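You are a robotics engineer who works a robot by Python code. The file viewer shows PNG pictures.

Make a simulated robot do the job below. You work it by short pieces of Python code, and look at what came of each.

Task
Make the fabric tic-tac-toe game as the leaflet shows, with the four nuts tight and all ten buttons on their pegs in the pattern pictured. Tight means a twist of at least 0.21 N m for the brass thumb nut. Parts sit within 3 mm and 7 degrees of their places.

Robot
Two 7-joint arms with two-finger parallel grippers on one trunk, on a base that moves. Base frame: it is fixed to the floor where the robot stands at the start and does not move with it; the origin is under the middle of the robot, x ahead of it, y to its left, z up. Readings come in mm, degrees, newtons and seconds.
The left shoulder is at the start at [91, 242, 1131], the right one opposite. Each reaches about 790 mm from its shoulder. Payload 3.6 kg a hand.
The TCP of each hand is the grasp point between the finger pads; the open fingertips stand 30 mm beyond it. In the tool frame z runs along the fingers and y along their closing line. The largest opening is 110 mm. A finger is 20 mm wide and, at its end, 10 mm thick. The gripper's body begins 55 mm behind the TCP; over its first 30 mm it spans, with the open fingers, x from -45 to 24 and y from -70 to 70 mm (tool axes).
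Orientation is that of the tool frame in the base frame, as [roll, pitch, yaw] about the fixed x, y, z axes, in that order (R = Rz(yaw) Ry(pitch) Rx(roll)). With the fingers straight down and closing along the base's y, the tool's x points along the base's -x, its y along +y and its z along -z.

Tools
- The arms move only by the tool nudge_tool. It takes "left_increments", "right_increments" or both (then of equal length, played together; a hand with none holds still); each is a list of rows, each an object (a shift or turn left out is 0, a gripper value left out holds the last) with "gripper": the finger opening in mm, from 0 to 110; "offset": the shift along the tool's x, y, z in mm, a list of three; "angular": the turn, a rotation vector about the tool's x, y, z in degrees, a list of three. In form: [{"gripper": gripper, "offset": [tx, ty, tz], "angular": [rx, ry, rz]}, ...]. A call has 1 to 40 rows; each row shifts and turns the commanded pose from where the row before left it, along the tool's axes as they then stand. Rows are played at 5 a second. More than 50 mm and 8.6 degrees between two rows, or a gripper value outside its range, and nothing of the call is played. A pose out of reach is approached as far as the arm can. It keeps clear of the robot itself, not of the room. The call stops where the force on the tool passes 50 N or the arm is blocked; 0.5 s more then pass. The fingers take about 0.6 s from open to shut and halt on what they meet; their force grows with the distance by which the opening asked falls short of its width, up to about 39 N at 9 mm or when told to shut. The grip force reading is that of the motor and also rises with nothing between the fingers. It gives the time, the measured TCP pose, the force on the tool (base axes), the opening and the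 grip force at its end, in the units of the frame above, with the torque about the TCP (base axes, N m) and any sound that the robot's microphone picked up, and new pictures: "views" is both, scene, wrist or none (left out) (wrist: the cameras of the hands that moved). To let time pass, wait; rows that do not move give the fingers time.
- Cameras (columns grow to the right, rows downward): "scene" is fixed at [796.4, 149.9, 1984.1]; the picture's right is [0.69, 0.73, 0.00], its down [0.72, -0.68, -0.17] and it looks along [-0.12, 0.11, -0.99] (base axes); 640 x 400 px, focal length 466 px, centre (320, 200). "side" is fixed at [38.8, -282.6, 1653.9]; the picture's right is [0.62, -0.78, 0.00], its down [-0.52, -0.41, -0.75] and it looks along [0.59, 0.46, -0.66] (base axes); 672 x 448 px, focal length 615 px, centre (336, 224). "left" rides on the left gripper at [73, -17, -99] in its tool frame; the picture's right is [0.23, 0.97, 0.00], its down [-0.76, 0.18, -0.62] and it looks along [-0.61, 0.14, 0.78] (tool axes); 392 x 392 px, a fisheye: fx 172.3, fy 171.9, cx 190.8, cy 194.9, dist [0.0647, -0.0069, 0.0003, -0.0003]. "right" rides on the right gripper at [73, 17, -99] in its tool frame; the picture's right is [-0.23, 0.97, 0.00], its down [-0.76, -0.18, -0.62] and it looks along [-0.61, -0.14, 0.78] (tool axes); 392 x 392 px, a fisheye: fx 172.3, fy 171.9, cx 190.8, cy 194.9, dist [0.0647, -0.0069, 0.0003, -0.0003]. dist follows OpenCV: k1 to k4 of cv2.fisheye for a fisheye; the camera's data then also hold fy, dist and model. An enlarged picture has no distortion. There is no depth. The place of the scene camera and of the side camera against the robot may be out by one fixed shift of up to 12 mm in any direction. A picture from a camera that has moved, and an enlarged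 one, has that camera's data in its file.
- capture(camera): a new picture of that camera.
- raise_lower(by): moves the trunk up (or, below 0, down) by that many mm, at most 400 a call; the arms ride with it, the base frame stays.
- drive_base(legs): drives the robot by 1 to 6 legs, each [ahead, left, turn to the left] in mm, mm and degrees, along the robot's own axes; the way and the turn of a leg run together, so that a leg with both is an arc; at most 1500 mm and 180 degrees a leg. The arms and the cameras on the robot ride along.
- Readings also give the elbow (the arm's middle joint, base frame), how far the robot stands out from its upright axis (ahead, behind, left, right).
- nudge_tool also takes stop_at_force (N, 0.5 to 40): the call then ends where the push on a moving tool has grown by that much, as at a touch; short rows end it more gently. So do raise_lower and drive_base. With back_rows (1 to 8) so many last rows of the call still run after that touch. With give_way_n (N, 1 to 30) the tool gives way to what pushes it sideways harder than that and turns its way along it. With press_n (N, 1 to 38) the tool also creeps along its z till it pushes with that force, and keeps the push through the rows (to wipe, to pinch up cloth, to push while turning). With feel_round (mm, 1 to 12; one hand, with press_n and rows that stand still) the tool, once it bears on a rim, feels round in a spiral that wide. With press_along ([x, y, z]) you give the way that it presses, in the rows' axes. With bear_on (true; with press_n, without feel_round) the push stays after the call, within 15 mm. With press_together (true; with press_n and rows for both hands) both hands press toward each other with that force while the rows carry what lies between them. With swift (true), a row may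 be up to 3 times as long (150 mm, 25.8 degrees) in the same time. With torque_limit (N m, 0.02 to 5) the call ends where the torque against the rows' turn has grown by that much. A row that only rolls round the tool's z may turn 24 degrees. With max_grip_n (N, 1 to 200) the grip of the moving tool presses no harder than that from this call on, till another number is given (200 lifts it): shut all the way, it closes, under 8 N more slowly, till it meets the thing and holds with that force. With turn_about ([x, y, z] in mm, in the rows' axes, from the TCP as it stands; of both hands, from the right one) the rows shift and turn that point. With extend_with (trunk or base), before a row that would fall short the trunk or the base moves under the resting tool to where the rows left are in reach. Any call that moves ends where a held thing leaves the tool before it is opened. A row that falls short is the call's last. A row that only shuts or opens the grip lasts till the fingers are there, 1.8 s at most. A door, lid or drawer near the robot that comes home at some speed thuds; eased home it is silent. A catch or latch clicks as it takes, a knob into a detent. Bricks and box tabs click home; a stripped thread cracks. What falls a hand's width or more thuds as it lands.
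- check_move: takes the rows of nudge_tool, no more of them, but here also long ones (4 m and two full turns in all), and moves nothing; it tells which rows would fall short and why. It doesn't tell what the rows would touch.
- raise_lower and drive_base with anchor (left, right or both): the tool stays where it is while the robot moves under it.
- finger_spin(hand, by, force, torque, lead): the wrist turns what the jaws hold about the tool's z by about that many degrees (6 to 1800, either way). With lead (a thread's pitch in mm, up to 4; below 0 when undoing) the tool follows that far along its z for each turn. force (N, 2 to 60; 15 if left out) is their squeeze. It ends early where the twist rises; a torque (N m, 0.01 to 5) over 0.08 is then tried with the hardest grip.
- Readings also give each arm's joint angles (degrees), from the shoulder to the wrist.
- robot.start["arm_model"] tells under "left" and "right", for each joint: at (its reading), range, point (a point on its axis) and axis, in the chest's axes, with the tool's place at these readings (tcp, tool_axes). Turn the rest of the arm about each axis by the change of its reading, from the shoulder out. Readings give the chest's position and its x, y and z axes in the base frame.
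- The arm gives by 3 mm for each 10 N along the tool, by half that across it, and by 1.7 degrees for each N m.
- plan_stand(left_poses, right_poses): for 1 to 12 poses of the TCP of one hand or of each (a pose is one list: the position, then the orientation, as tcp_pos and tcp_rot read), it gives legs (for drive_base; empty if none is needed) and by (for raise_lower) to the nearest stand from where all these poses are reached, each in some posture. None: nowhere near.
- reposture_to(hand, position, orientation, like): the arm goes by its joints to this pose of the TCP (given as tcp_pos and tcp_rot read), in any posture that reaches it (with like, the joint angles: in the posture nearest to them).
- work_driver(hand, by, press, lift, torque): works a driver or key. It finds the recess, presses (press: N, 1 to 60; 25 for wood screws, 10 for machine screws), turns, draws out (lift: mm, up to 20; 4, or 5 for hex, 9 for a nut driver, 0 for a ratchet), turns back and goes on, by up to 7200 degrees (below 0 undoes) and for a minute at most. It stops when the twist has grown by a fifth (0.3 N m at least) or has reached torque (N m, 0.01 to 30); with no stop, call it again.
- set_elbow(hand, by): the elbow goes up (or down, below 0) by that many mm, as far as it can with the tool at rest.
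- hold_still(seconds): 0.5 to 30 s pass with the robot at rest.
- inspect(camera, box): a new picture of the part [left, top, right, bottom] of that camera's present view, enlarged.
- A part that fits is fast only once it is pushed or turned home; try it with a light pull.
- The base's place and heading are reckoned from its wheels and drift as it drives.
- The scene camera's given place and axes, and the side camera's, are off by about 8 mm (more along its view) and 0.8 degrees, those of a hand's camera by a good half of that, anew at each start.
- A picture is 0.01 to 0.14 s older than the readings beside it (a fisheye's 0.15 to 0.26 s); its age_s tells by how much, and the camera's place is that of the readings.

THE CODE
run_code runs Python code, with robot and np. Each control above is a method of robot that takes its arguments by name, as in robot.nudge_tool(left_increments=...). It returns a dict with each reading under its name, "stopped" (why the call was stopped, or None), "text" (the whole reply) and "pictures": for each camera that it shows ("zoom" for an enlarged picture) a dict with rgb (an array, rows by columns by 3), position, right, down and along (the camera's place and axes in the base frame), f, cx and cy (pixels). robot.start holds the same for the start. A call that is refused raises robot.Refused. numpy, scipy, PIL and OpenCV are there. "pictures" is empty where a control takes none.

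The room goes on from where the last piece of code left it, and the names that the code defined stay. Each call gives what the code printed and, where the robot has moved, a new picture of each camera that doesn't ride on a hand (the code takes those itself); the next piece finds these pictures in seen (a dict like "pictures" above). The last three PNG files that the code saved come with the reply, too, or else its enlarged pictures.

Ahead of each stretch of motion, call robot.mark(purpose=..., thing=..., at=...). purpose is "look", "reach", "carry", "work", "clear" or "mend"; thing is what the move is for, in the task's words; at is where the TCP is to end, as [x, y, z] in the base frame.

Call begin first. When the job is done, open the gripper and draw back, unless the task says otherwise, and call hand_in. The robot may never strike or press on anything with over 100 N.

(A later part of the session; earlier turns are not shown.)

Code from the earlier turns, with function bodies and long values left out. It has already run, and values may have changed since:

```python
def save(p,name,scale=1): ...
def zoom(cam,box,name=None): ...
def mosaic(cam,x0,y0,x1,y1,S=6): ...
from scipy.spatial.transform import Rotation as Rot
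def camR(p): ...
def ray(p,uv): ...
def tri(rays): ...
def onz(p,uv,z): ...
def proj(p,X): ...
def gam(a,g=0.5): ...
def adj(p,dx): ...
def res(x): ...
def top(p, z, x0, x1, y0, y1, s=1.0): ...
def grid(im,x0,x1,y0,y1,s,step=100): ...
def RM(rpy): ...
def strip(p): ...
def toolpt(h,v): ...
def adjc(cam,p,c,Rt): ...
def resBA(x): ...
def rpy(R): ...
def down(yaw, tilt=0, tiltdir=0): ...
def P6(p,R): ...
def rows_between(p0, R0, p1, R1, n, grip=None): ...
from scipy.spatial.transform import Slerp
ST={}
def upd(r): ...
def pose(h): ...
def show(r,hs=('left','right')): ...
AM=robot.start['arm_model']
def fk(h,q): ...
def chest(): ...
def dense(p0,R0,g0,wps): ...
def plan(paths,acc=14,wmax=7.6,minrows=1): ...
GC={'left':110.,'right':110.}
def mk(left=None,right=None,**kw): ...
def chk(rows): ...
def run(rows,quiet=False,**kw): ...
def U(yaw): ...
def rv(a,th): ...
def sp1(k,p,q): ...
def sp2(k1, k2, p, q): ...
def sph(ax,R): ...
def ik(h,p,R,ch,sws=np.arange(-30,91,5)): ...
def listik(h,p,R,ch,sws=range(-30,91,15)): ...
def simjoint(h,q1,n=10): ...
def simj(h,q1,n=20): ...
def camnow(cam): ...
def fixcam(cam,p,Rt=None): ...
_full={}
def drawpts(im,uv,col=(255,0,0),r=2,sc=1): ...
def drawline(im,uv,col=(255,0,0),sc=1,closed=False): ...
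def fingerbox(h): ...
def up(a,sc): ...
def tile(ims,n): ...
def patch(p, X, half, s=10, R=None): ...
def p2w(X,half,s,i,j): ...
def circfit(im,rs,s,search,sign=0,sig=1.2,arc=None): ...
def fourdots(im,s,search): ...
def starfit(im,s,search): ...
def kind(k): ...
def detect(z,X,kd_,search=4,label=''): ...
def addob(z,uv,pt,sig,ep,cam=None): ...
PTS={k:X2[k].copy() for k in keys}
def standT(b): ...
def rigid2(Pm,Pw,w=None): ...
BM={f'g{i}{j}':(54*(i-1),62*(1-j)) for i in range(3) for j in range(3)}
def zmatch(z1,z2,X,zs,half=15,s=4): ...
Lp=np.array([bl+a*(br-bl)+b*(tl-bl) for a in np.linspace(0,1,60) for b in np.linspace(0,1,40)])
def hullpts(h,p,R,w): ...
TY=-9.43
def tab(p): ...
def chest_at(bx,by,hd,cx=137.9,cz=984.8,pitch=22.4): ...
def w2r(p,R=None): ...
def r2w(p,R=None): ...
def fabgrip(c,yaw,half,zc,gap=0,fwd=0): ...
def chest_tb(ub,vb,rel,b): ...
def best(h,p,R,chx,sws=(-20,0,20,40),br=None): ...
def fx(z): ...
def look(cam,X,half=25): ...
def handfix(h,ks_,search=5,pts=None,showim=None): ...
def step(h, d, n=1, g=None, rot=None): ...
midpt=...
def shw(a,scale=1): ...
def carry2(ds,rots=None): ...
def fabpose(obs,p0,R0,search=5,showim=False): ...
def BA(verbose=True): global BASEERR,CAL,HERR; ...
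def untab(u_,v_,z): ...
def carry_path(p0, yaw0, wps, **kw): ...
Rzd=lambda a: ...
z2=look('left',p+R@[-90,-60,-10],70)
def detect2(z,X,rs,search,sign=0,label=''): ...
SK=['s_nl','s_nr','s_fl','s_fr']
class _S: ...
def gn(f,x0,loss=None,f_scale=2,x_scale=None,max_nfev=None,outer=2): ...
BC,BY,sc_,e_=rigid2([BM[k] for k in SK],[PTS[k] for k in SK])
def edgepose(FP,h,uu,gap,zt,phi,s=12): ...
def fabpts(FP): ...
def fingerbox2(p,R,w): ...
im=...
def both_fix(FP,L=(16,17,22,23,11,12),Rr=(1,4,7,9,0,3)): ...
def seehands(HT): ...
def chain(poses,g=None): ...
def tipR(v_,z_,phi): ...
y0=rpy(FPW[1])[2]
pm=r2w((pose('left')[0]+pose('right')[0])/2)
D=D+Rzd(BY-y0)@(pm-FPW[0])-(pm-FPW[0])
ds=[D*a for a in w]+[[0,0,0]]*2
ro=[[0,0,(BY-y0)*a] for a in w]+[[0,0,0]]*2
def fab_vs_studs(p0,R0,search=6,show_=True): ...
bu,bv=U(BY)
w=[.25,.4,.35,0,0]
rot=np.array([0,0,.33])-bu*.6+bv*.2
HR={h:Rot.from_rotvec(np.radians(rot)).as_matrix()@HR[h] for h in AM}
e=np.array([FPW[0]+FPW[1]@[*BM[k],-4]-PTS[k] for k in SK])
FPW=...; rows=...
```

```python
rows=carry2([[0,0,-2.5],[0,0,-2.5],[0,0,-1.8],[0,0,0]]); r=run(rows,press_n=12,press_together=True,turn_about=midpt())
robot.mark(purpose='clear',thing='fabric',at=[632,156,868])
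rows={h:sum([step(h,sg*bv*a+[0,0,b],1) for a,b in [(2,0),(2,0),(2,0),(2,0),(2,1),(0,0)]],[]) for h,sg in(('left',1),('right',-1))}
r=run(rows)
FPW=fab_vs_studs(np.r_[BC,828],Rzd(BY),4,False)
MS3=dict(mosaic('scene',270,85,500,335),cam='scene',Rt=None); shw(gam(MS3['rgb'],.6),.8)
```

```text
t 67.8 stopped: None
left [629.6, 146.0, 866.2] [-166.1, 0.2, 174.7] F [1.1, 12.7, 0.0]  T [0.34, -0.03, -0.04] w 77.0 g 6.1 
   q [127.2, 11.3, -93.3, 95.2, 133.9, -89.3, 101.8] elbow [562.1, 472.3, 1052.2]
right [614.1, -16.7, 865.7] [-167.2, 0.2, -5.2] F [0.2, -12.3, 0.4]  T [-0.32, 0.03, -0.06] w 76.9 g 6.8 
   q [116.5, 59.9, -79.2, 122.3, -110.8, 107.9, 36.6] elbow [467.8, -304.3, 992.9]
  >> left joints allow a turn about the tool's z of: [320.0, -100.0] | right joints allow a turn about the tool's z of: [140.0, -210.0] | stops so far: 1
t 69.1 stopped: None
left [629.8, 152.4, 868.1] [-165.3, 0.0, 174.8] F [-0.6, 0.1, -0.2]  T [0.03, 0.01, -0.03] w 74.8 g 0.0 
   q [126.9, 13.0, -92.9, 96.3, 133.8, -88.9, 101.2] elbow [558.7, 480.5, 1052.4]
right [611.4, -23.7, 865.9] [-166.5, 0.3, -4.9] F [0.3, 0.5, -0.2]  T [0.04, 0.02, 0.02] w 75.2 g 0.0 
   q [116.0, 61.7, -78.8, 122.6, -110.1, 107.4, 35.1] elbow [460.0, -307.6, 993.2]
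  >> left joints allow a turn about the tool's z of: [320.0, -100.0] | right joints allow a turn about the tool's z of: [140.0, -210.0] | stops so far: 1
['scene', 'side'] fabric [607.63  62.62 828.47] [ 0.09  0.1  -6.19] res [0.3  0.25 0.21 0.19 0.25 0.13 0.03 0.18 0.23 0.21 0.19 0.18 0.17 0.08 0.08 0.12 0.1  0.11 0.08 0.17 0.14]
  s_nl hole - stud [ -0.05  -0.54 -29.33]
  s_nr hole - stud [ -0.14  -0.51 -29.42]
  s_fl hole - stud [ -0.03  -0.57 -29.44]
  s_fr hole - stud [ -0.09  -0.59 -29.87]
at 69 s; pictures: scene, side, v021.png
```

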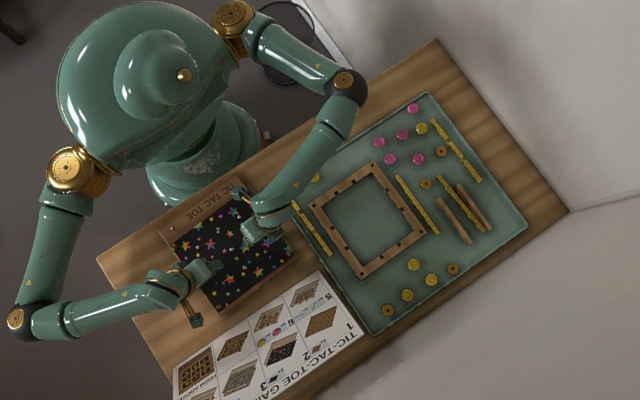

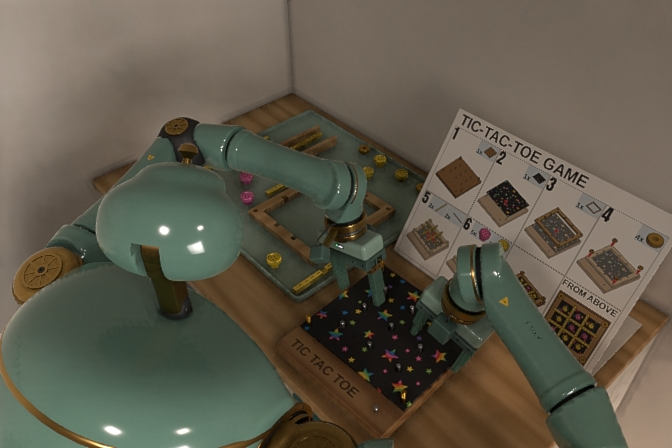

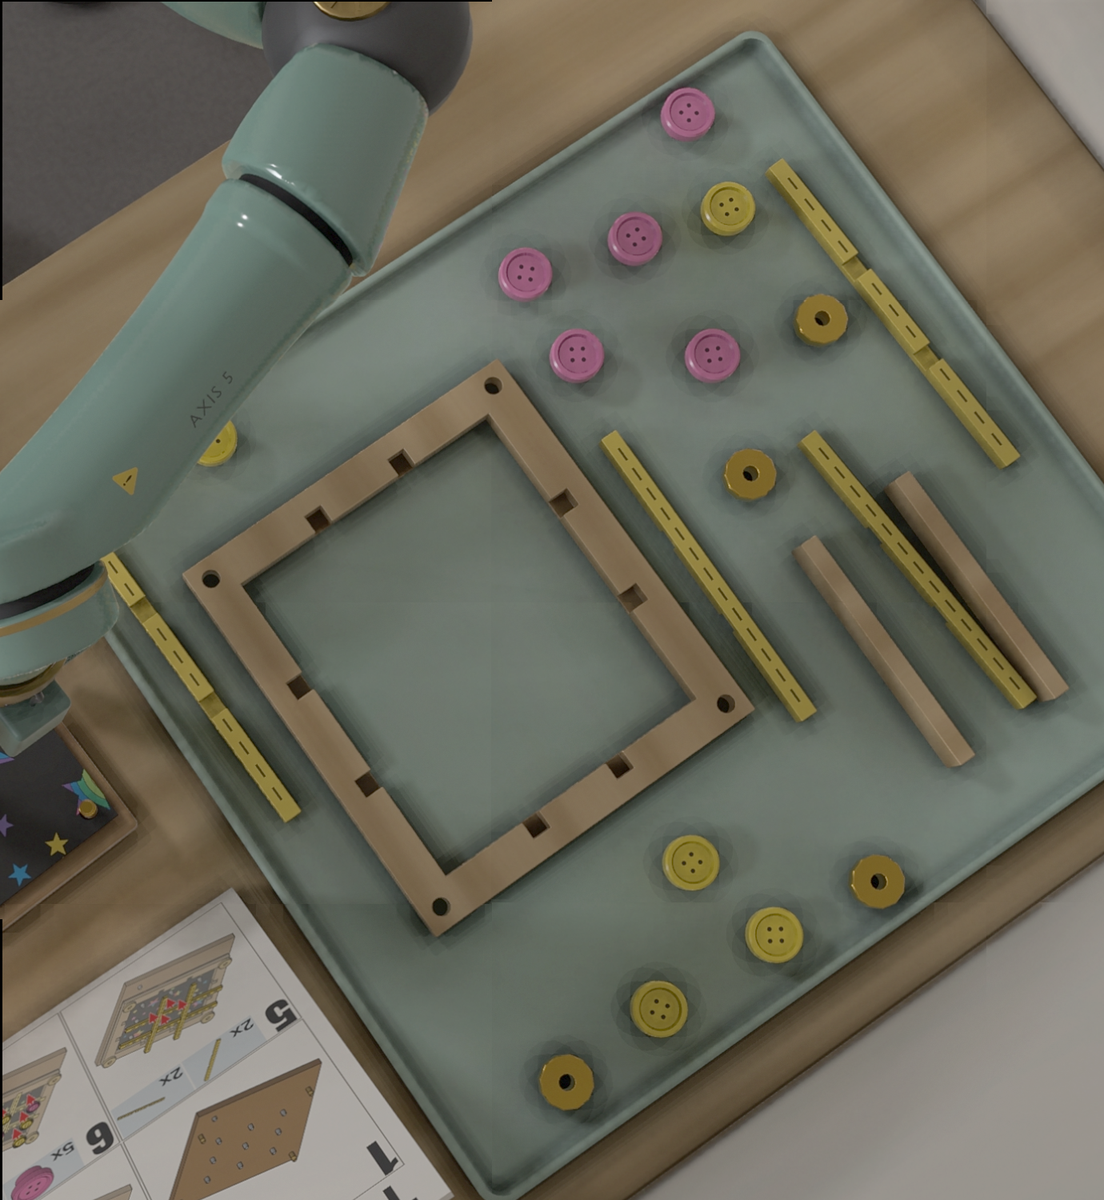

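```python
CMD={h:pose(h) for h in AM}
def fuse(h,k=.35):
    p,R=pose(h); pc,Rc=CMD[h]; e=p-pc; w=Rot.from_matrix(R@Rc.T).as_rotvec()
    if np.linalg.norm(e)>5: k=1
    CMD[h]=(pc+k*e,Rot.from_rotvec(w*max(k,.4)).as_matrix()@Rc); return e
def endpose(p,R,rows):
    for row in rows:
        p=p+R@np.array(row.get('offset',[0,0,0]),float); R=R@Rot.from_rotvec(np.radians(row.get('angular',[0,0,0]))).as_matrix()
    return p,R
def mkw(left=None,right=None,settle=1,**kw):
    """waypoints in the world frame, from the tracked commanded pose"""
    paths={}
    for h,wps in (('left',left),('right',right)):
        if wps is None: continue
        ww=[]
        for w in wps:
            w=dict(w)
            if 'p' in w: w['p']=w2r(w['p'])
            if 'R' in w: w['R']=w2r(np.zeros(3),w['R'])[1]
            ww.append(w)
        paths[h]=(*CMD[h],GC[h],ww)
    rows=plan(paths,**kw)
    return {h:v+[{} for _ in range(settle)] for h,v in rows.items()}
def play(rows,quiet=False,free=True,**kw):
    r=run(rows,quiet=True,**kw)
    for h,v in rows.items():
        if r['stopped'] or 'press_n' in kw: CMD[h]=(pose(h)[0],endpose(*CMD[h],v)[1] if not r['stopped'] else pose(h)[1]); e=None
        else:
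            CMD[h]=endpose(*CMD[h],v); e=fuse(h) if free else pose(h)[0]-CMD[h][0]
        if not quiet: print(f"t {r['t']} {h} at",r2w(pose(h)[0]),r[h+'_tcp_rot'],'err',e,'F',r.get(h+'_mean force',r[h+'_contact_force']),'T',r[h+'_wrist_torque'],'w',r[h+'_gripper_width'],'g',r[h+'_grasp_force'],'q',np.round(r[h+'_joint angles']))
    ex=[l for l in r['text'].split('\n') if not l.startswith(('t:','left','right','trunk travel','robot x','stands out','chest','stops so far'))]
    if ex: print('  >>',' | '.join(ex))
    return r
def slerpR(R0,R1,s): return Slerp([0,1],Rot.from_matrix([R0,R1]))(s).as_matrix()
def mark(purpose,thing,at): robot.mark(purpose=purpose,thing=thing,at=[round(float(a),1) for a in at])
for k in ['fh_nl','fh_nr','fh_fl','fh_fr']: PTS[k]=detect(dict(MS3),PTS[k],'hole',3)['W']
# frame model in its built orientation (u across the short side): the tray's right bar becomes the near bar
FRM={'fh_nr':(-92,104),'fh_fr':(-92,-104),'fh_nl':(92,104),'fh_fl':(92,-104)}
FRC,FRY,sc_,e_=rigid2(list(FRM.values()),[PTS[k] for k in FRM]); print(FRC,FRY,sc_)
ZFL=806.6; gp=np.r_[FRC,0]+Rzd(FRY)@[-92,0,0]+[0,0,ZFL+1.5+30]; gR=down(FRY-90); print(gp)
pl,Rl=r2w(*CMD['left']); pr_,Rr=r2w(*CMD['right'])
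rows=mkw(left=[dict(p=pl+[0,4,42],r=25),dict(p=gp+[-4,-4,62],R=gR,g=34,r=35),dict(p=gp+[0,0,22],v=22,r=0),dict(p=gp,v=8)],
         right=[dict(p=pr_+[0,-6,42],r=25),dict(p=[570,-190,925],R=down(172),r=35),dict(p=[540,-290,930],r=10),dict(p=[532,-315,930])])
mark('reach','frame',gp)
if chk(rows): r=play(rows)
```

```text
[782.69 361.01] 81.14955000038327 1.0008972454809792
[768.54 270.1  838.1 ]
16 rows: every row is in reach
t 72.7 left at [768.73 271.21 837.7 ] [-179.9, -0.1, 171.3] err [ 0.19  1.11 -0.4 ] F [-0.2, -0.3, 0.3] T [-0.01, 0.03, 0.0] w 34.5 g 0.0 q [ 123.   13.  -97.   67.  136. -108.   77.]
t 72.7 right at [ 534.46 -314.14  930.2 ] [179.9, -0.1, -7.8] err [2.46 0.86 0.2 ] F [-0.1, -0.1, 0.1] T [0.0, 0.0, 0.01] w 75.2 g 0.1 q [ 131.   95.  -78.  110. -156.  165.  -48.]
at 73 s; pictures: scene, side
```

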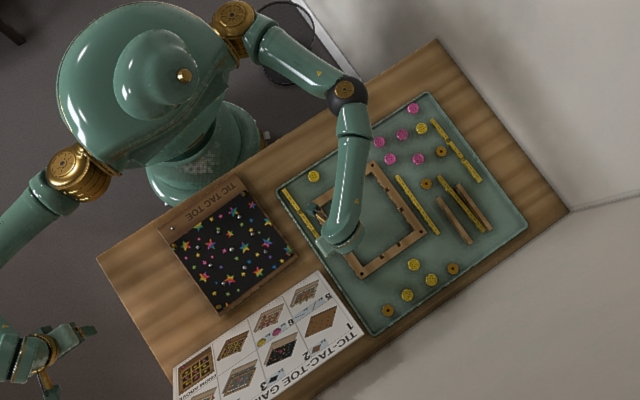

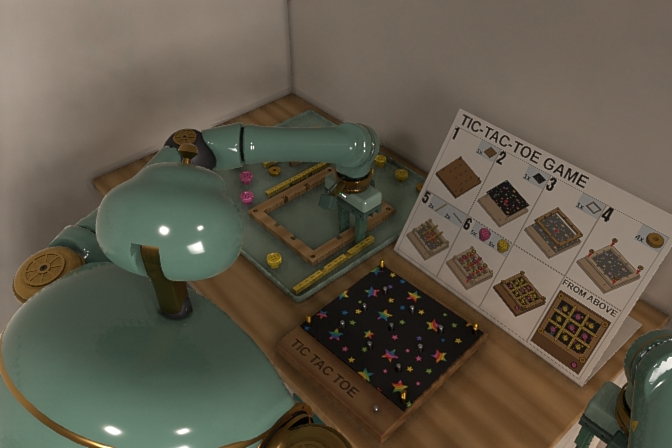

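```python
z=look('scene',PTS['Y2'],30); d=detect(z,PTS['Y2'],'btn',14); print('Y2',d['W']-PTS['Y2'],d['ang']); PTS['Y2']=d['W']
p,R=handfix('left',['fh_nr','fh_nl','Y2','P3','P4'],4); print('true',p,'off',gR.T@(p-gp))
z=look('left',gp-[0,0,24],35); z2=look('side',gp-[0,0,20],35); im=up(gam(z2['rgb'],.6),1.3)
for b in fingerbox2(p,R,ST['left_gripper_width']): drawline(im,proj(fx(z2),b),sc=1.3)
shw(tile([up(gam(z['rgb'],.6),1.5),im],2))
```

```text
Y2 [ 0.63 10.44  0.  ] 23.242337936996773
Traceback (most recent call last):
  File "code60", line 3, in <module>
    p,R=handfix('left',['fh_nr','fh_nl','Y2','P3','P4'],4); print('true',p,'off',gR.T@(p-gp))
        ~~~~~~~^^^^^^^^^^^^^^^^^^^^^^^^^^^^^^^^^^^^^^^^^^^
  File "code35", line 21, in handfix
    pts=pts or PTS; ds=[detect(look(h,pts[k],20),pts[k],kind(k),search,k) for k in ks_]; p,R=r2w(*pose(h))
                               ~~~~^^^^^^^^^^^^^
  File "code35", line 18, in look
    z=_look(cam,w2r(X) if cam in AM else X,half); z['stand']=STAND; return z
  File "code25", line 19, in look
    z=robot.inspect(camera=cam,box=box)['pictures']['zoom']; z['cam']=cam; z['Rt']=pose(cam)[1] if cam in('left','right') else None
      ~~~~~~~~~~~~~^^^^^^^^^^^^^^^^^^^^
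Refused: 403 is not a number from 0 to 392
at 73 s; pictures: 760_zoom.png, 761_zoom.png, 762_zoom.png
```

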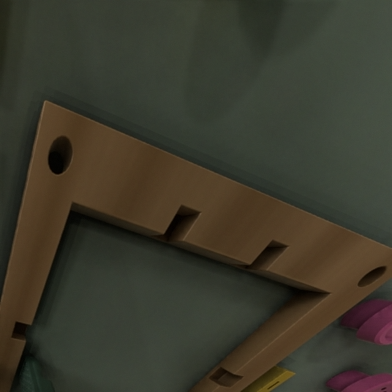

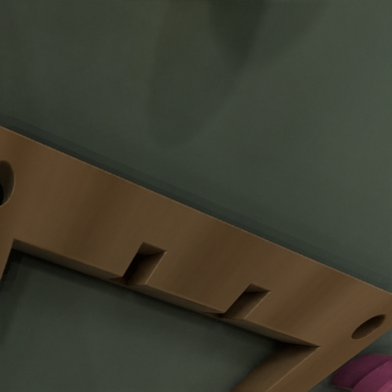

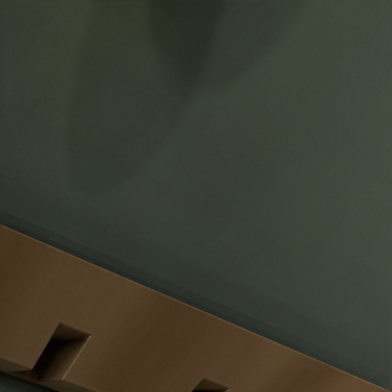

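```python
def segd(a,b,c,d):
    t=np.linspace(0,1,120)[:,None]; P=a+(b-a)*t; e=d-c; s=np.clip((P-c)@e/max(e@e,1e-9),0,1)[:,None]; return np.linalg.norm(P-(c+e*s),axis=1).min()
def boxhit(o,X,p,R,lo,hi):
    a=R.T@(o-p); d=R.T@(X-o); d=np.where(abs(d)<1e-9,1e-9,d); t1=(np.array(lo)-a)/d; t2=(np.array(hi)-a)/d
    return max(np.minimum(t1,t2).max(),0)<=min(np.maximum(t1,t2).min(),1)
def campos(cam):
    key=(cam,ST['t'])
    if key not in _full: _full[key]=camnow(cam)[0]
    return fx(dict(_full[key],cam=cam,Rt=pose(cam)[1] if cam in AM else None))
def visible(cam,X,m=4):
    q=campos(cam); o=q['position']; X=np.array(X,float); d=(X-o)/np.linalg.norm(X-o)
    if cam in AM and d@q['along']<np.cos(np.radians(56)): return False
    c,Rc=chest()
    for h in AM:
        p,R=r2w(*pose(h)); w=ST[h+'_gripper_width']/2; sg=-1 if h=='left' else 1
        bx=[((-24-m,-72-m,-120),(24+m,72+m,-55+m/2)),((-48-m,-24,-125),(0,24,-55)),((-10-m,w-m,-55),(10+m,w+11+m,30+m/2)),((-10-m,-w-11-m,-55),(10+m,-w+m,30+m/2)),((-11-m,w,-55),(11+m,w+18+m,6)),((-11-m,-w-18-m,-55),(11+m,-w,6))]
        if cam!=h: bx.append(((30,17*sg-24,-145),(105,17*sg+24,-85)))
        if any(boxhit(o,X,p,R,lo,hi) for lo,hi in bx): return False
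        if cam not in AM:
            pts=np.array([r2w(c+Rc@a) for a in fk(h,ST[h+'_joint angles'])[2]])
            for a,b,r_ in [(pts[1],pts[3],58),(pts[3],pts[5],48),(pts[5],p-R[:,2]*120,46),(pts[1],pts[1],75)]:
                if segd(X,o,a,b)<r_+m: return False
    if cam not in AM:
        for a,r_ in[((0,0,-20),215),((20,0,290),135)]:
            s_=r2w(c+Rc@np.array(a,float))
            if segd(X,o,s_,s_)<r_: return False
    return True
def vis(cam,ks_,pts=None,m=4): return [k for k in ks_ if visible(cam,(pts or PTS)[k],m)]
print({c:vis(c,['fh_nr','fh_nl','fh_fr','fh_fl','Y2','P3','P4','P5','N2']+SK) for c in('left','scene','side')})
p,R=handfix('left',vis('left',['fh_nr','fh_nl','fh_fr','fh_fl','Y2','P3','P4']),4); print('true',p,'off',gR.T@(p-gp))
z=look('left',gp-[0,0,24],35); z2=look('side',gp-[0,0,20],35); im=up(gam(z2['rgb'],.6),1.3)
for b in fingerbox2(p,R,ST['left_gripper_width']): drawline(im,proj(fx(z2),b),sc=1.3)
shw(tile([up(gam(z['rgb'],.6),1.5),im],2))
```

```text
{'left': ['fh_nr', 'N2'], 'scene': ['fh_nl', 'fh_fr', 'fh_fl', 'Y2', 'P3', 'P4', 'P5', 'N2', 's_nl', 's_nr', 's_fl', 's_fr'], 'side': ['fh_nr', 's_nl', 's_nr', 's_fl', 's_fr']}
left true-read [ 0.89 -0.17 -0.26 -0.   -0.01  0.  ] res [0.]
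true [769.62 271.05 837.44] off [-0.93  1.1   0.66]
at 73 s; pictures: v022.png
```

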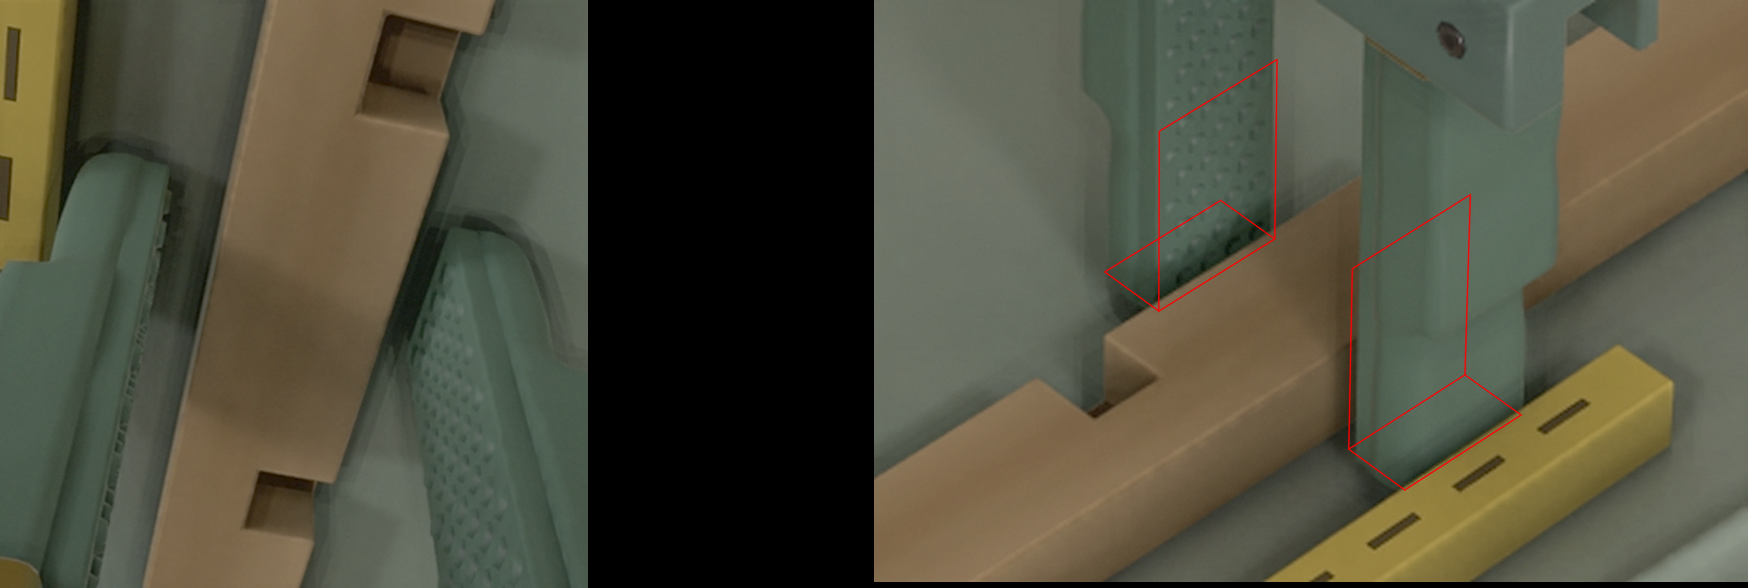

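```python
def grip(h,w,n=1,**kw): return play({h:[{'gripper':float(w)} for _ in range(n)]},free=False,**kw)
mark('carry','frame',gp+[0,0,58])
r=grip('left',0)
rows=mkw(left=[dict(p=gp+[0,0,8],v=6,r=0),dict(p=gp+[0,0,58],v=18)],settle=2); r=play(rows)
def rigidfit(P,rays,p0,R0,sig=None,prior=(30,10)):
    sig=np.full(len(P),.2) if sig is None else np.array(sig)
    def f(x):
        R=Rot.from_rotvec(np.radians(x[3:])).as_matrix()@R0
        return np.r_[np.concatenate([np.cross(p0+x[:3]+R@q-o,d)/s for q,(o,d),s in zip(P,rays,sig)]),x[:3]/prior[0],x[3:]/prior[1]]
    s=gn(f,np.zeros(6),loss='soft_l1'); R=Rot.from_rotvec(np.radians(s.x[3:])).as_matrix()@R0
    return p0+s.x[:3],R,np.round(np.linalg.norm(s.fun[:-6].reshape(-1,3),axis=1)*sig,2)
def framepose(p0,R0,search=6,cams=('scene','side'),showim=True):
    P=[];rays=[];ims=[]
    for cam in cams:
        for k,xy in FRM.items():
            X=p0+R0@[*xy,0]
            if visible(cam,X,6):
                d=detect2(look(cam,X,22),X,[4.75],search,0,k); ims.append(d['im']); P.append(np.array([*xy,0.])); rays.append(ray(fx(d['z']),d['uv']))
    p,R,e=rigidfit(P,rays,p0,R0); print(cams,'frame',p,rpy(R),'res',e)
    if showim: shw(tile(ims,6))
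    return p,R
FRP=framepose(np.r_[FRC,818.6+56],Rzd(FRY),9)
```

```text
t 73.3 left at [768.63 271.01 837.8 ] [-179.9, -0.1, 171.3] err [ 0.02  0.52 -0.16] F [0.02, -0.05, -0.01] T [-0.02, 0.06, 0.02] w 21.3 g 38.5 q [ 123.   13.  -97.   67.  136. -108.   78.]
t 75.0 left at [768.13 270.41 896.7 ] [-179.6, -0.2, 171.2] err [-0.41  0.31  0.6 ] F [-0.17, -0.01, -1.79] T [-0.13, 0.02, 0.02] w 21.3 g 38.5 q [ 128.   11.  -96.   63.  144. -115.   79.]
('scene', 'side') frame [782.83 360.35 877.1 ] [ 0.03  0.11 81.16] res [0.07 0.06 0.04 0.06]
at 75 s; pictures: scene, side
```

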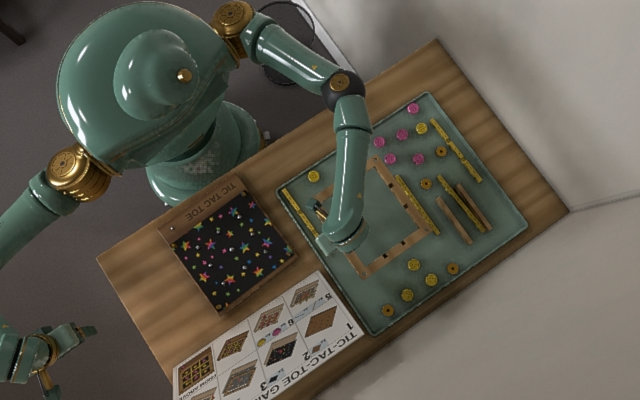

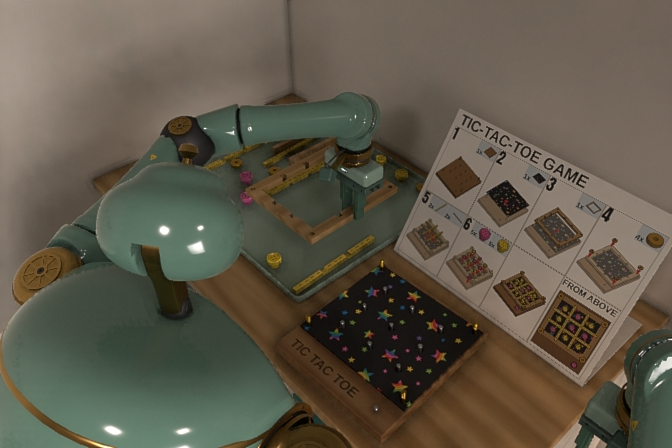

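```python
def inhand(h,OP):
    p,R=r2w(*CMD[h]); return R.T@(OP[0]-p),R.T@OP[1]
def handfor(IH,p,R):
    Rh=R@IH[1].T; return p-Rh@IH[0],Rh
IH=inhand('left',FRP)
def wp(IH,p,R,**kw): ph,Rh=handfor(IH,np.array(p,float),R); return dict(p=ph,R=Rh,**kw)
W=[wp(IH,untab(195,585,881),Rzd(48),v=36,r=60),wp(IH,untab(178,400,881),Rzd(3),v=36,r=50),wp(IH,np.r_[BC,879],Rzd(BY),v=30,r=10),wp(IH,np.r_[BC,870],Rzd(BY),v=6)]
rows=mkw(left=W,settle=2,acc=9,wmax=6)
outl=np.array([(a,b,-12) for a in np.linspace(-103,103,9) for b in(-115,115)]+[(a,b,-12) for a in(-103,103) for b in np.linspace(-115,115,9)])
p,R=r2w(*CMD['left']); dmin=[]
for row in rows['left']:
    p,R=endpose(p,R,[row]); P=p+(IH[0]+outl@IH[1].T)@R.T; dmin.append(np.linalg.norm(P[:,None]-Lp[None],axis=2).min().round())
print(dmin); ok=chk(rows)
if ok and min(dmin)>25:
    mark('carry','frame',W[-1]['p']); r=play(rows)
    def frame_vs_studs(z,**kw):
        FP=framepose(np.r_[BC,z],Rzd(BY),**kw)
        for k in SK: print(' ',k,'hole - stud',FP[0]+FP[1]@[*BM[k],-12]-PTS[k])
        return FP
    FRP=frame_vs_studs(870)
```

```text
[np.float64(70.0), np.float64(65.0), np.float64(56.0), np.float64(45.0), np.float64(50.0), np.float64(71.0), np.float64(86.0), np.float64(90.0), np.float64(82.0), np.float64(68.0), np.float64(44.0), np.float64(33.0), np.float64(40.0), np.float64(48.0), np.float64(55.0), np.float64(63.0), np.float64(68.0), np.float64(71.0), np.float64(74.0), np.float64(73.0), np.float64(70.0), np.float64(70.0), np.float64(70.0)]
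23 rows: every row is in reach
t 79.7 left at [518.66  71.49 887.9 ] [-179.7, -0.1, 84.4] err [ 1.71 -1.91 -1.13] F [-0.17, -0.49, -1.59] T [0.01, 0.15, -0.02] w 21.3 g 39.2 q [ 125.  -10.  -81.   94.  143. -118.   48.]
('scene', 'side') frame [609.56  61.92 869.  ] [-0.24  0.22 -5.76] res [0.09 0.12 0.08 0.03 0.08]
  s_nl hole - stud [ 0.99 -1.89  2.78]
  s_nr hole - stud [ 2.45 -2.03  3.89]
  s_fl hole - stud [ 1.15 -0.54  2.3 ]
  s_fr hole - stud [ 2.65 -0.73  3.07]
at 80 s; pictures: scene, side, v024.png
```

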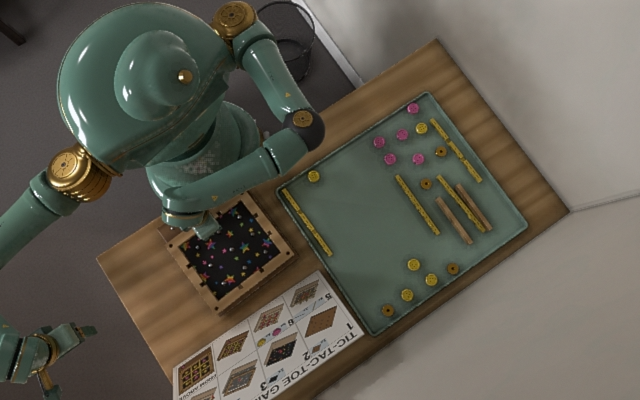

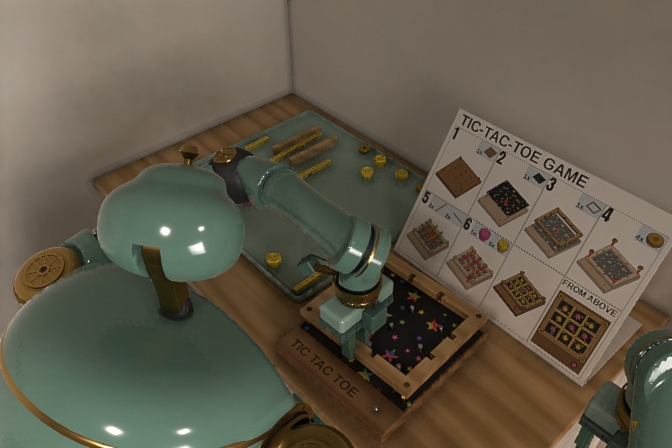

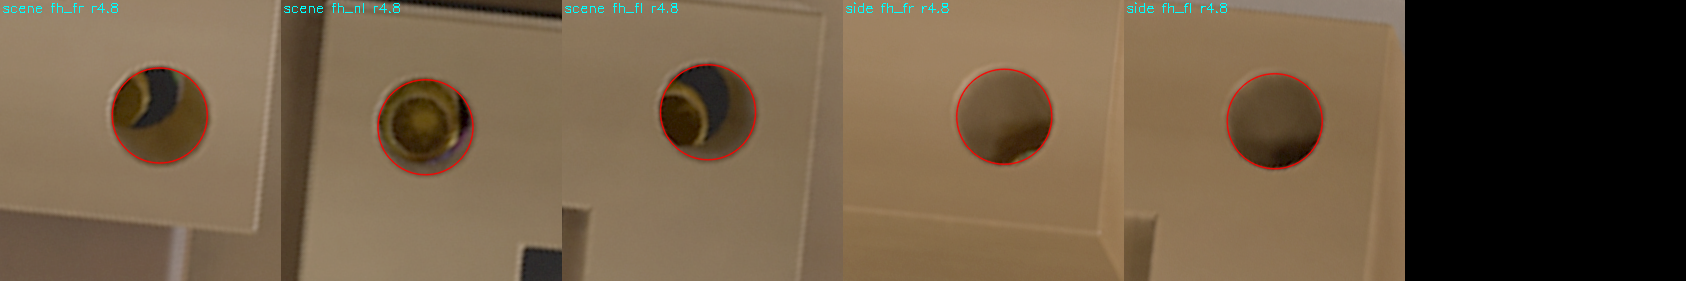

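```python
def trim(h,OP,TP,n=2,settle=2):
    p,R=r2w(*CMD[h]); dR=TP[1]@OP[1].T; p1=TP[0]+dR@(p-OP[0]); p1,R1=w2r(p1,dR@R)
    return {h:rows_between(*CMD[h],p1,R1,n)+[{} for _ in range(settle)]}
r=play(trim('left',FRP,(np.r_[BC,868.3],Rzd(BY)),1,2),free=False)
FRP=frame_vs_studs(868.3,search=4,showim=False)
e=np.array([FRP[0]+FRP[1]@[*BM[k],-12]-PTS[k] for k in SK])
if np.linalg.norm(e[:,:2],axis=1).max()<1.1:
    c_=-e.mean(0); rows={'left':step('left',[c_[0],c_[1],-1.5],1)+step('left',[0,0,-27.5],9)}
    r=play(rows,free=False,stop_at_force=4); print(r['stopped'])
    FRP=frame_vs_studs(840.3+pose('left')[0][2]-859.5,search=4)
```

```text
t 80.4 left at [515.77  74.6  886.1 ] [179.9, -0.2, 83.8] err [ 0.08  0.02 -1.49] F [0.04, -0.46, -1.29] T [0.04, 0.17, 0.01] w 21.3 g 38.7 q [ 125.  -10.  -81.   95.  142. -118.   48.]
('scene', 'side') frame [607.78  63.06 867.88] [-0.45 -0.18 -6.25] res [0.09 0.13 0.09 0.04 0.09]
  s_nl hole - stud [ 0.26 -0.11  0.63]
  s_nr hole - stud [-0.06 -0.06  2.52]
  s_fl hole - stud [ 0.25 -0.34  1.44]
  s_fr hole - stud [-0.02 -0.33  2.99]
t 83.1 left at [516.06  72.3  860.7 ] [179.9, -0.3, 83.9] err None F [0.1, 0.0, -1.0] T [-0.02, 0.15, 0.06] w 21.3 g 38.9 q [ 122.  -10.  -83.   96.  138. -116.   48.]
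  >> stopped in row 10 (left hand): the force on the tool changed by as much as was asked; the commanded pose now lies on the row's line, as far along as the tool got
stopped in row 10 (left hand): the force on the tool changed by as much as was asked; the commanded pose now lies on the row's line, as far along as the tool got
('scene', 'side') frame [608.44  62.07 842.09] [-0.22 -0.05 -6.2 ] res [0.07 0.59 0.4  0.14 0.14]
  s_nl hole - stud [  0.78  -1.12 -24.53]
  s_nr hole - stud [  0.66  -1.1  -23.49]
  s_fl hole - stud [  0.8   -1.18 -24.13]
  s_fr hole - stud [  0.72  -1.2  -23.43]
at 83 s; pictures: scene, side, v025.png
```

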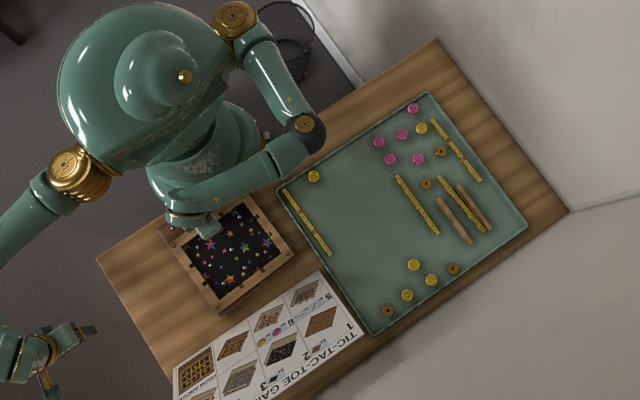

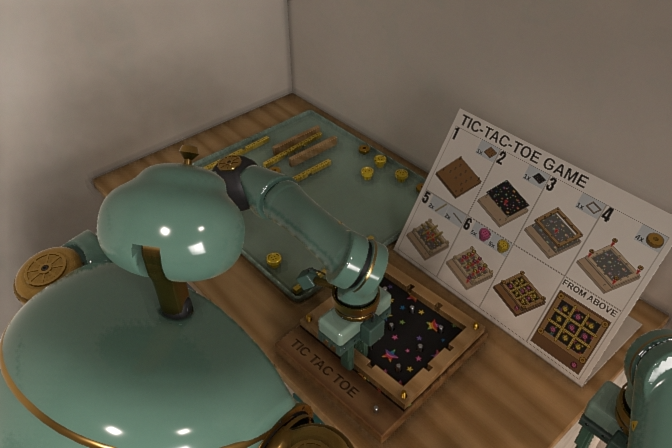

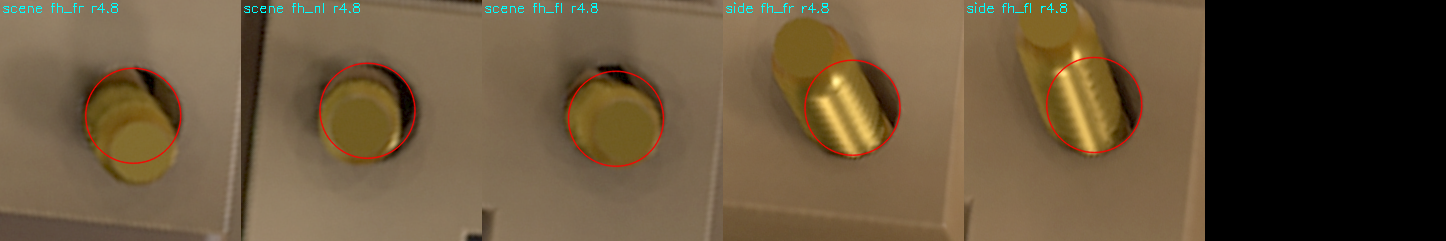

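```python
mark('clear','frame',r2w(CMD['left'][0]))
r=play({'left':step('left',[-.5,1,-1.5],1)+[{'gripper':33.},{}]},free=False)
TG={k:(PTS[k][:2],(840,880),TY) for k in ['N1','N2','N3','N4','Y4','Y5']}
TG.update({k:(PTS[k][:2],(872,895),BY-60) for k in ['s_nl','s_nr','s_fl','s_fr']}); TG.update({k:(PTS[k][:2],(870,895),BY) for k in ['g00','g22','g02']})
TG['S4']=((880,566),(838,880),TY); TG['S2']=((815,655),(838,880),TY); TG['S1']=((685,244),(838,880),TY)
out=[]
for b in (-30,-60,-90):
  for rel in (-22,-27,-32):
    for vb in (440,470,500):
        chx=chest_tb(-268,vb,rel,b); ms={}
        for k,(xy,zs,yw) in TG.items():
            m_=[]
            for z in zs:
                r_=best('left',np.r_[xy,z],down(yw),chx,(-15,5,25)); m_.append((-99,0) if r_ is None else (round(r_[0]),r_[1]))
            ms[k]=min(m_)
        srt=sorted(ms.items(),key=lambda a:a[1][0]); out.append((srt[0][1][0],b,rel,vb,srt[:5]))
for o in sorted(out,key=lambda a:-a[0])[:10]: print(o)
```

```text
t 84.0 left at [516.17  75.5  859.  ] [179.9, -0.3, 83.9] err [ 0.6  2.2 -0.2] F [-0.19, 0.16, 0.24] T [-0.01, 0.03, -0.03] w 33.3 g 0.1 q [ 121.   -9.  -83.   97.  138. -116.   48.]
(12, -60, -27, 500, [('s_nl', (12, 4)), ('s_nr', (15, 2)), ('s_fr', (19, 2)), ('S1', (19, 4)), ('N1', (20, 1))])
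(10, -30, -32, 500, [('s_nl', (10, 4)), ('N1', (17, 1)), ('S1', (17, 4)), ('S2', (18, 1)), ('s_nr', (22, 2))])
(10, -90, -27, 500, [('s_nl', (10, 4)), ('N1', (15, 1)), ('S2', (15, 1)), ('s_nr', (16, 2)), ('S1', (16, 4))])
(9, -60, -22, 470, [('N4', (9, 4)), ('N3', (11, 4)), ('s_nl', (11, 4)), ('s_nr', (13, 2)), ('s_fr', (16, 2))])
(9, -90, -22, 470, [('s_nl', (9, 4)), ('s_nr', (14, 2)), ('S1', (17, 4)), ('s_fr', (18, 2)), ('N1', (21, 1))])
(8, -90, -22, 500, [('s_nr', (8, 2)), ('s_fr', (9, 2)), ('s_nl', (15, 4)), ('N3', (18, 4)), ('g02', (18, 2))])
(7, -30, -27, 470, [('N4', (7, 4)), ('s_nl', (9, 4)), ('N3', (14, 4)), ('S1', (19, 4)), ('s_nr', (20, 2))])
(7, -60, -32, 500, [('s_nl', (7, 4)), ('N1', (14, 1)), ('S2', (14, 1)), ('S1', (14, 4)), ('g00', (19, 4))])
(6, -60, -27, 470, [('s_nl', (6, 4)), ('S1', (15, 4)), ('N1', (18, 1)), ('g00', (18, 4)), ('S2', (19, 1))])
(5, -30, -27, 500, [('N3', (5, 4)), ('N4', (13, 4)), ('s_nl', (15, 4)), ('s_nr', (15, 2)), ('s_fr', (16, 2))])
at 84 s; pictures: scene, side
```

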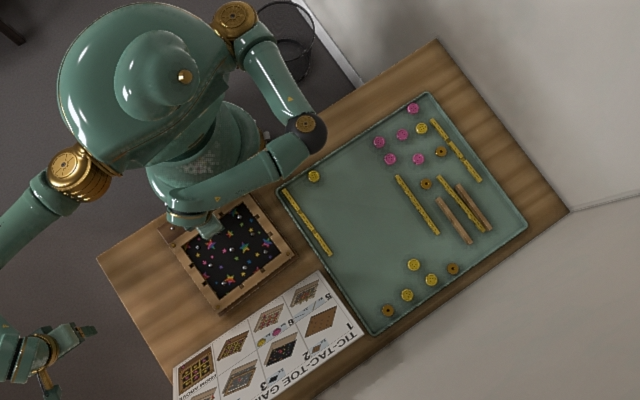

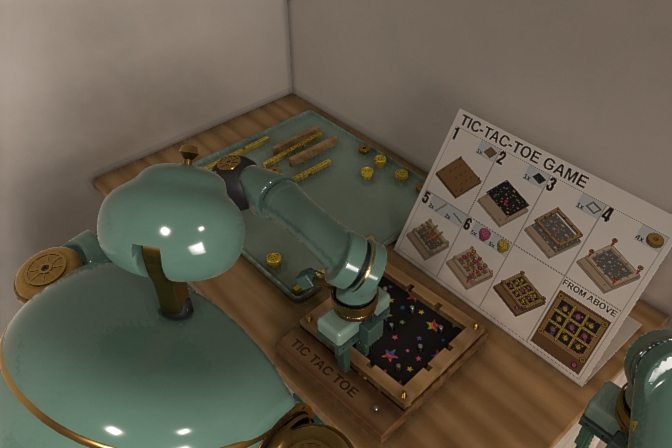

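```python
mark('clear','frame',r2w(CMD['left'][0])+[0,0,90])
r=upd(robot.raise_lower(by=90)); show(r); print(r['chest position'],r['robot x, y, heading'])
CMD={h:pose(h) for h in AM}
def check_studs(showim=True):
    ims=[];P=[];rays=[]
    for cam in('scene','side'):
        for k in vis(cam,SK):
            d=detect2(look(cam,PTS[k],20),PTS[k],[3.0],3,0,k); print(cam,k,d['W']-PTS[k]); ims.append(d['im'])
    if showim: shw(tile(ims,8))
check_studs()
z=look('side',np.r_[BC,835]+[-60,-40,0],90); shw(gam(z['rgb'],.6),1.6)
```

```text
t 85.6 stopped: None
left [517.0, 77.4, 948.1] [179.9, -0.4, 83.9] F [0.5, 0.2, -0.3]  T [-0.01, 0.0, 0.01] w 33.3 g 0.2 
   q [124.5, -8.2, -94.2, 90.4, 139.7, -100.6, 29.7] elbow [513.3, 365.1, 1159.4]
right [535.5, -314.5, 1020.6] [179.9, -0.2, -7.8] F [0.3, -0.9, 0.3]  T [-0.02, 0.03, -0.03] w 75.2 g 0.0 
   q [82.9, 88.1, -39.4, 103.4, -155.2, 160.5, -45.0] elbow [285.5, -362.6, 1078.2]
  >> stops so far: 1
[210.4, 185.5, 1072.0] [115.8, 179.6, 2.0]
scene s_nl [-0.17  0.    0.  ]
scene s_nr [-0.07  0.    0.  ]
scene s_fl [ 2.67 -2.15  0.  ]
scene s_fr [2.8  2.48 0.  ]
side s_nl [-0.02  0.1   0.  ]
side s_nr [0. 0. 0.]
side s_fr [ 0.08 -0.1   0.  ]
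at 86 s; pictures: scene, side, v026.png, v027.png
```

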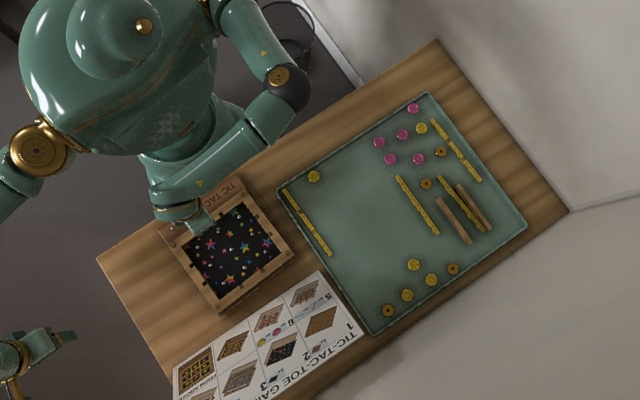

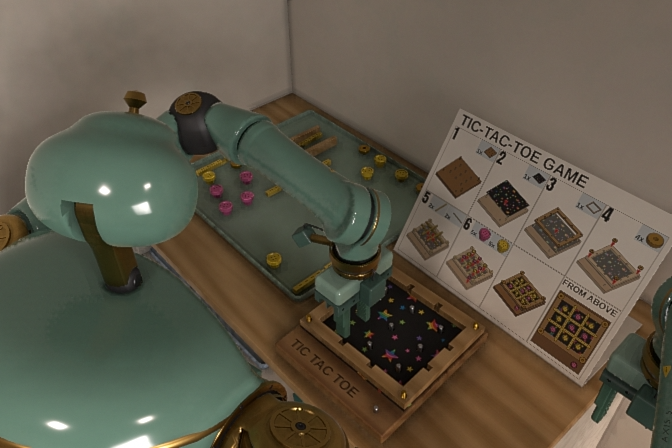

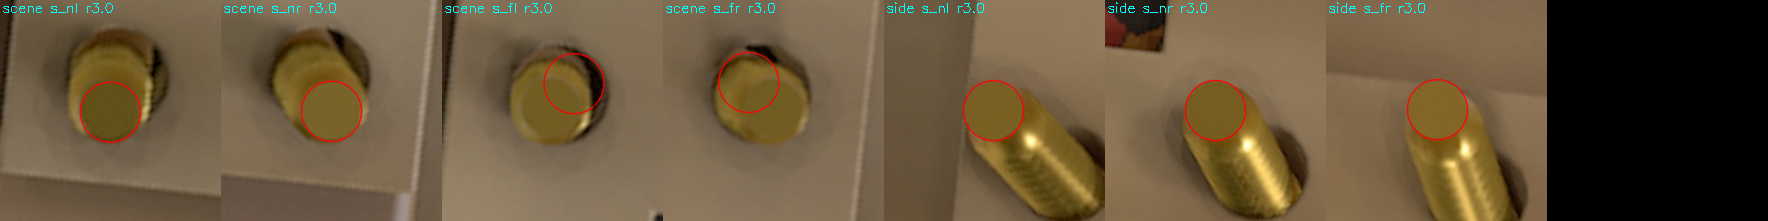

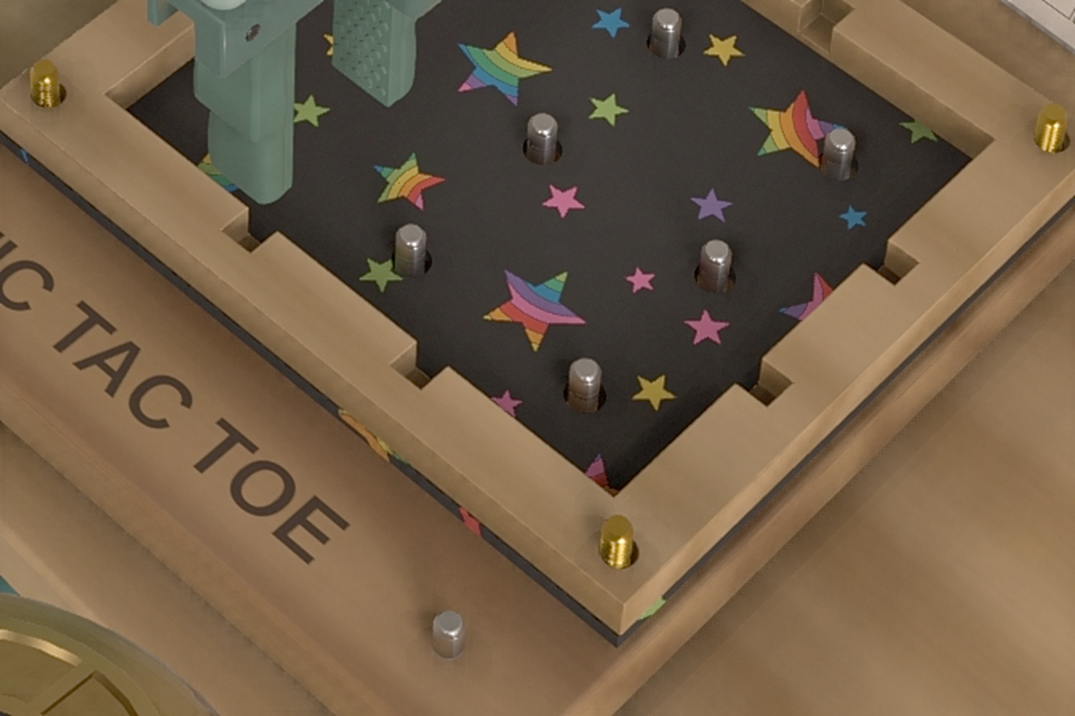

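```python
mark('reach','brass thumb nut',[456,-2,948])
r=upd(robot.drive_base(legs=[[0,0,-39.4],[-23,168,0]])); show(r); print(r['chest position'],r['robot x, y, heading'],tab(np.r_[r['robot x, y, heading'][:2],0]))
CMD={h:pose(h) for h in AM}
shw(gam(robot.capture(camera='left')['pictures']['left']['rgb'],.7),2)
```

```text
t 89.4 stopped: None
left [449.6, 3.7, 948.0] [-180.0, -0.1, 45.8] F [-0.5, -0.1, -0.4]  T [0.0, 0.02, 0.02] w 33.3 g 0.1 
   q [124.5, -8.1, -94.1, 90.5, 139.8, -100.6, 29.7] elbow [623.8, 233.5, 1164.7]
right [223.6, -314.8, 1022.0] [179.9, -0.2, -45.8] F [0.0, 0.4, -0.7]  T [0.02, -0.02, -0.04] w 75.2 g 0.1 
   q [83.0, 88.1, -39.3, 103.3, -155.1, 160.6, -45.1] elbow [-5.6, -199.0, 1077.9]
  >> stops so far: 1
[275.4, 277.5, 1071.1] [194.4, 335.5, -36.2] [-274.32  497.48    0.  ]
at 89 s; pictures: scene, side, v028.png
```

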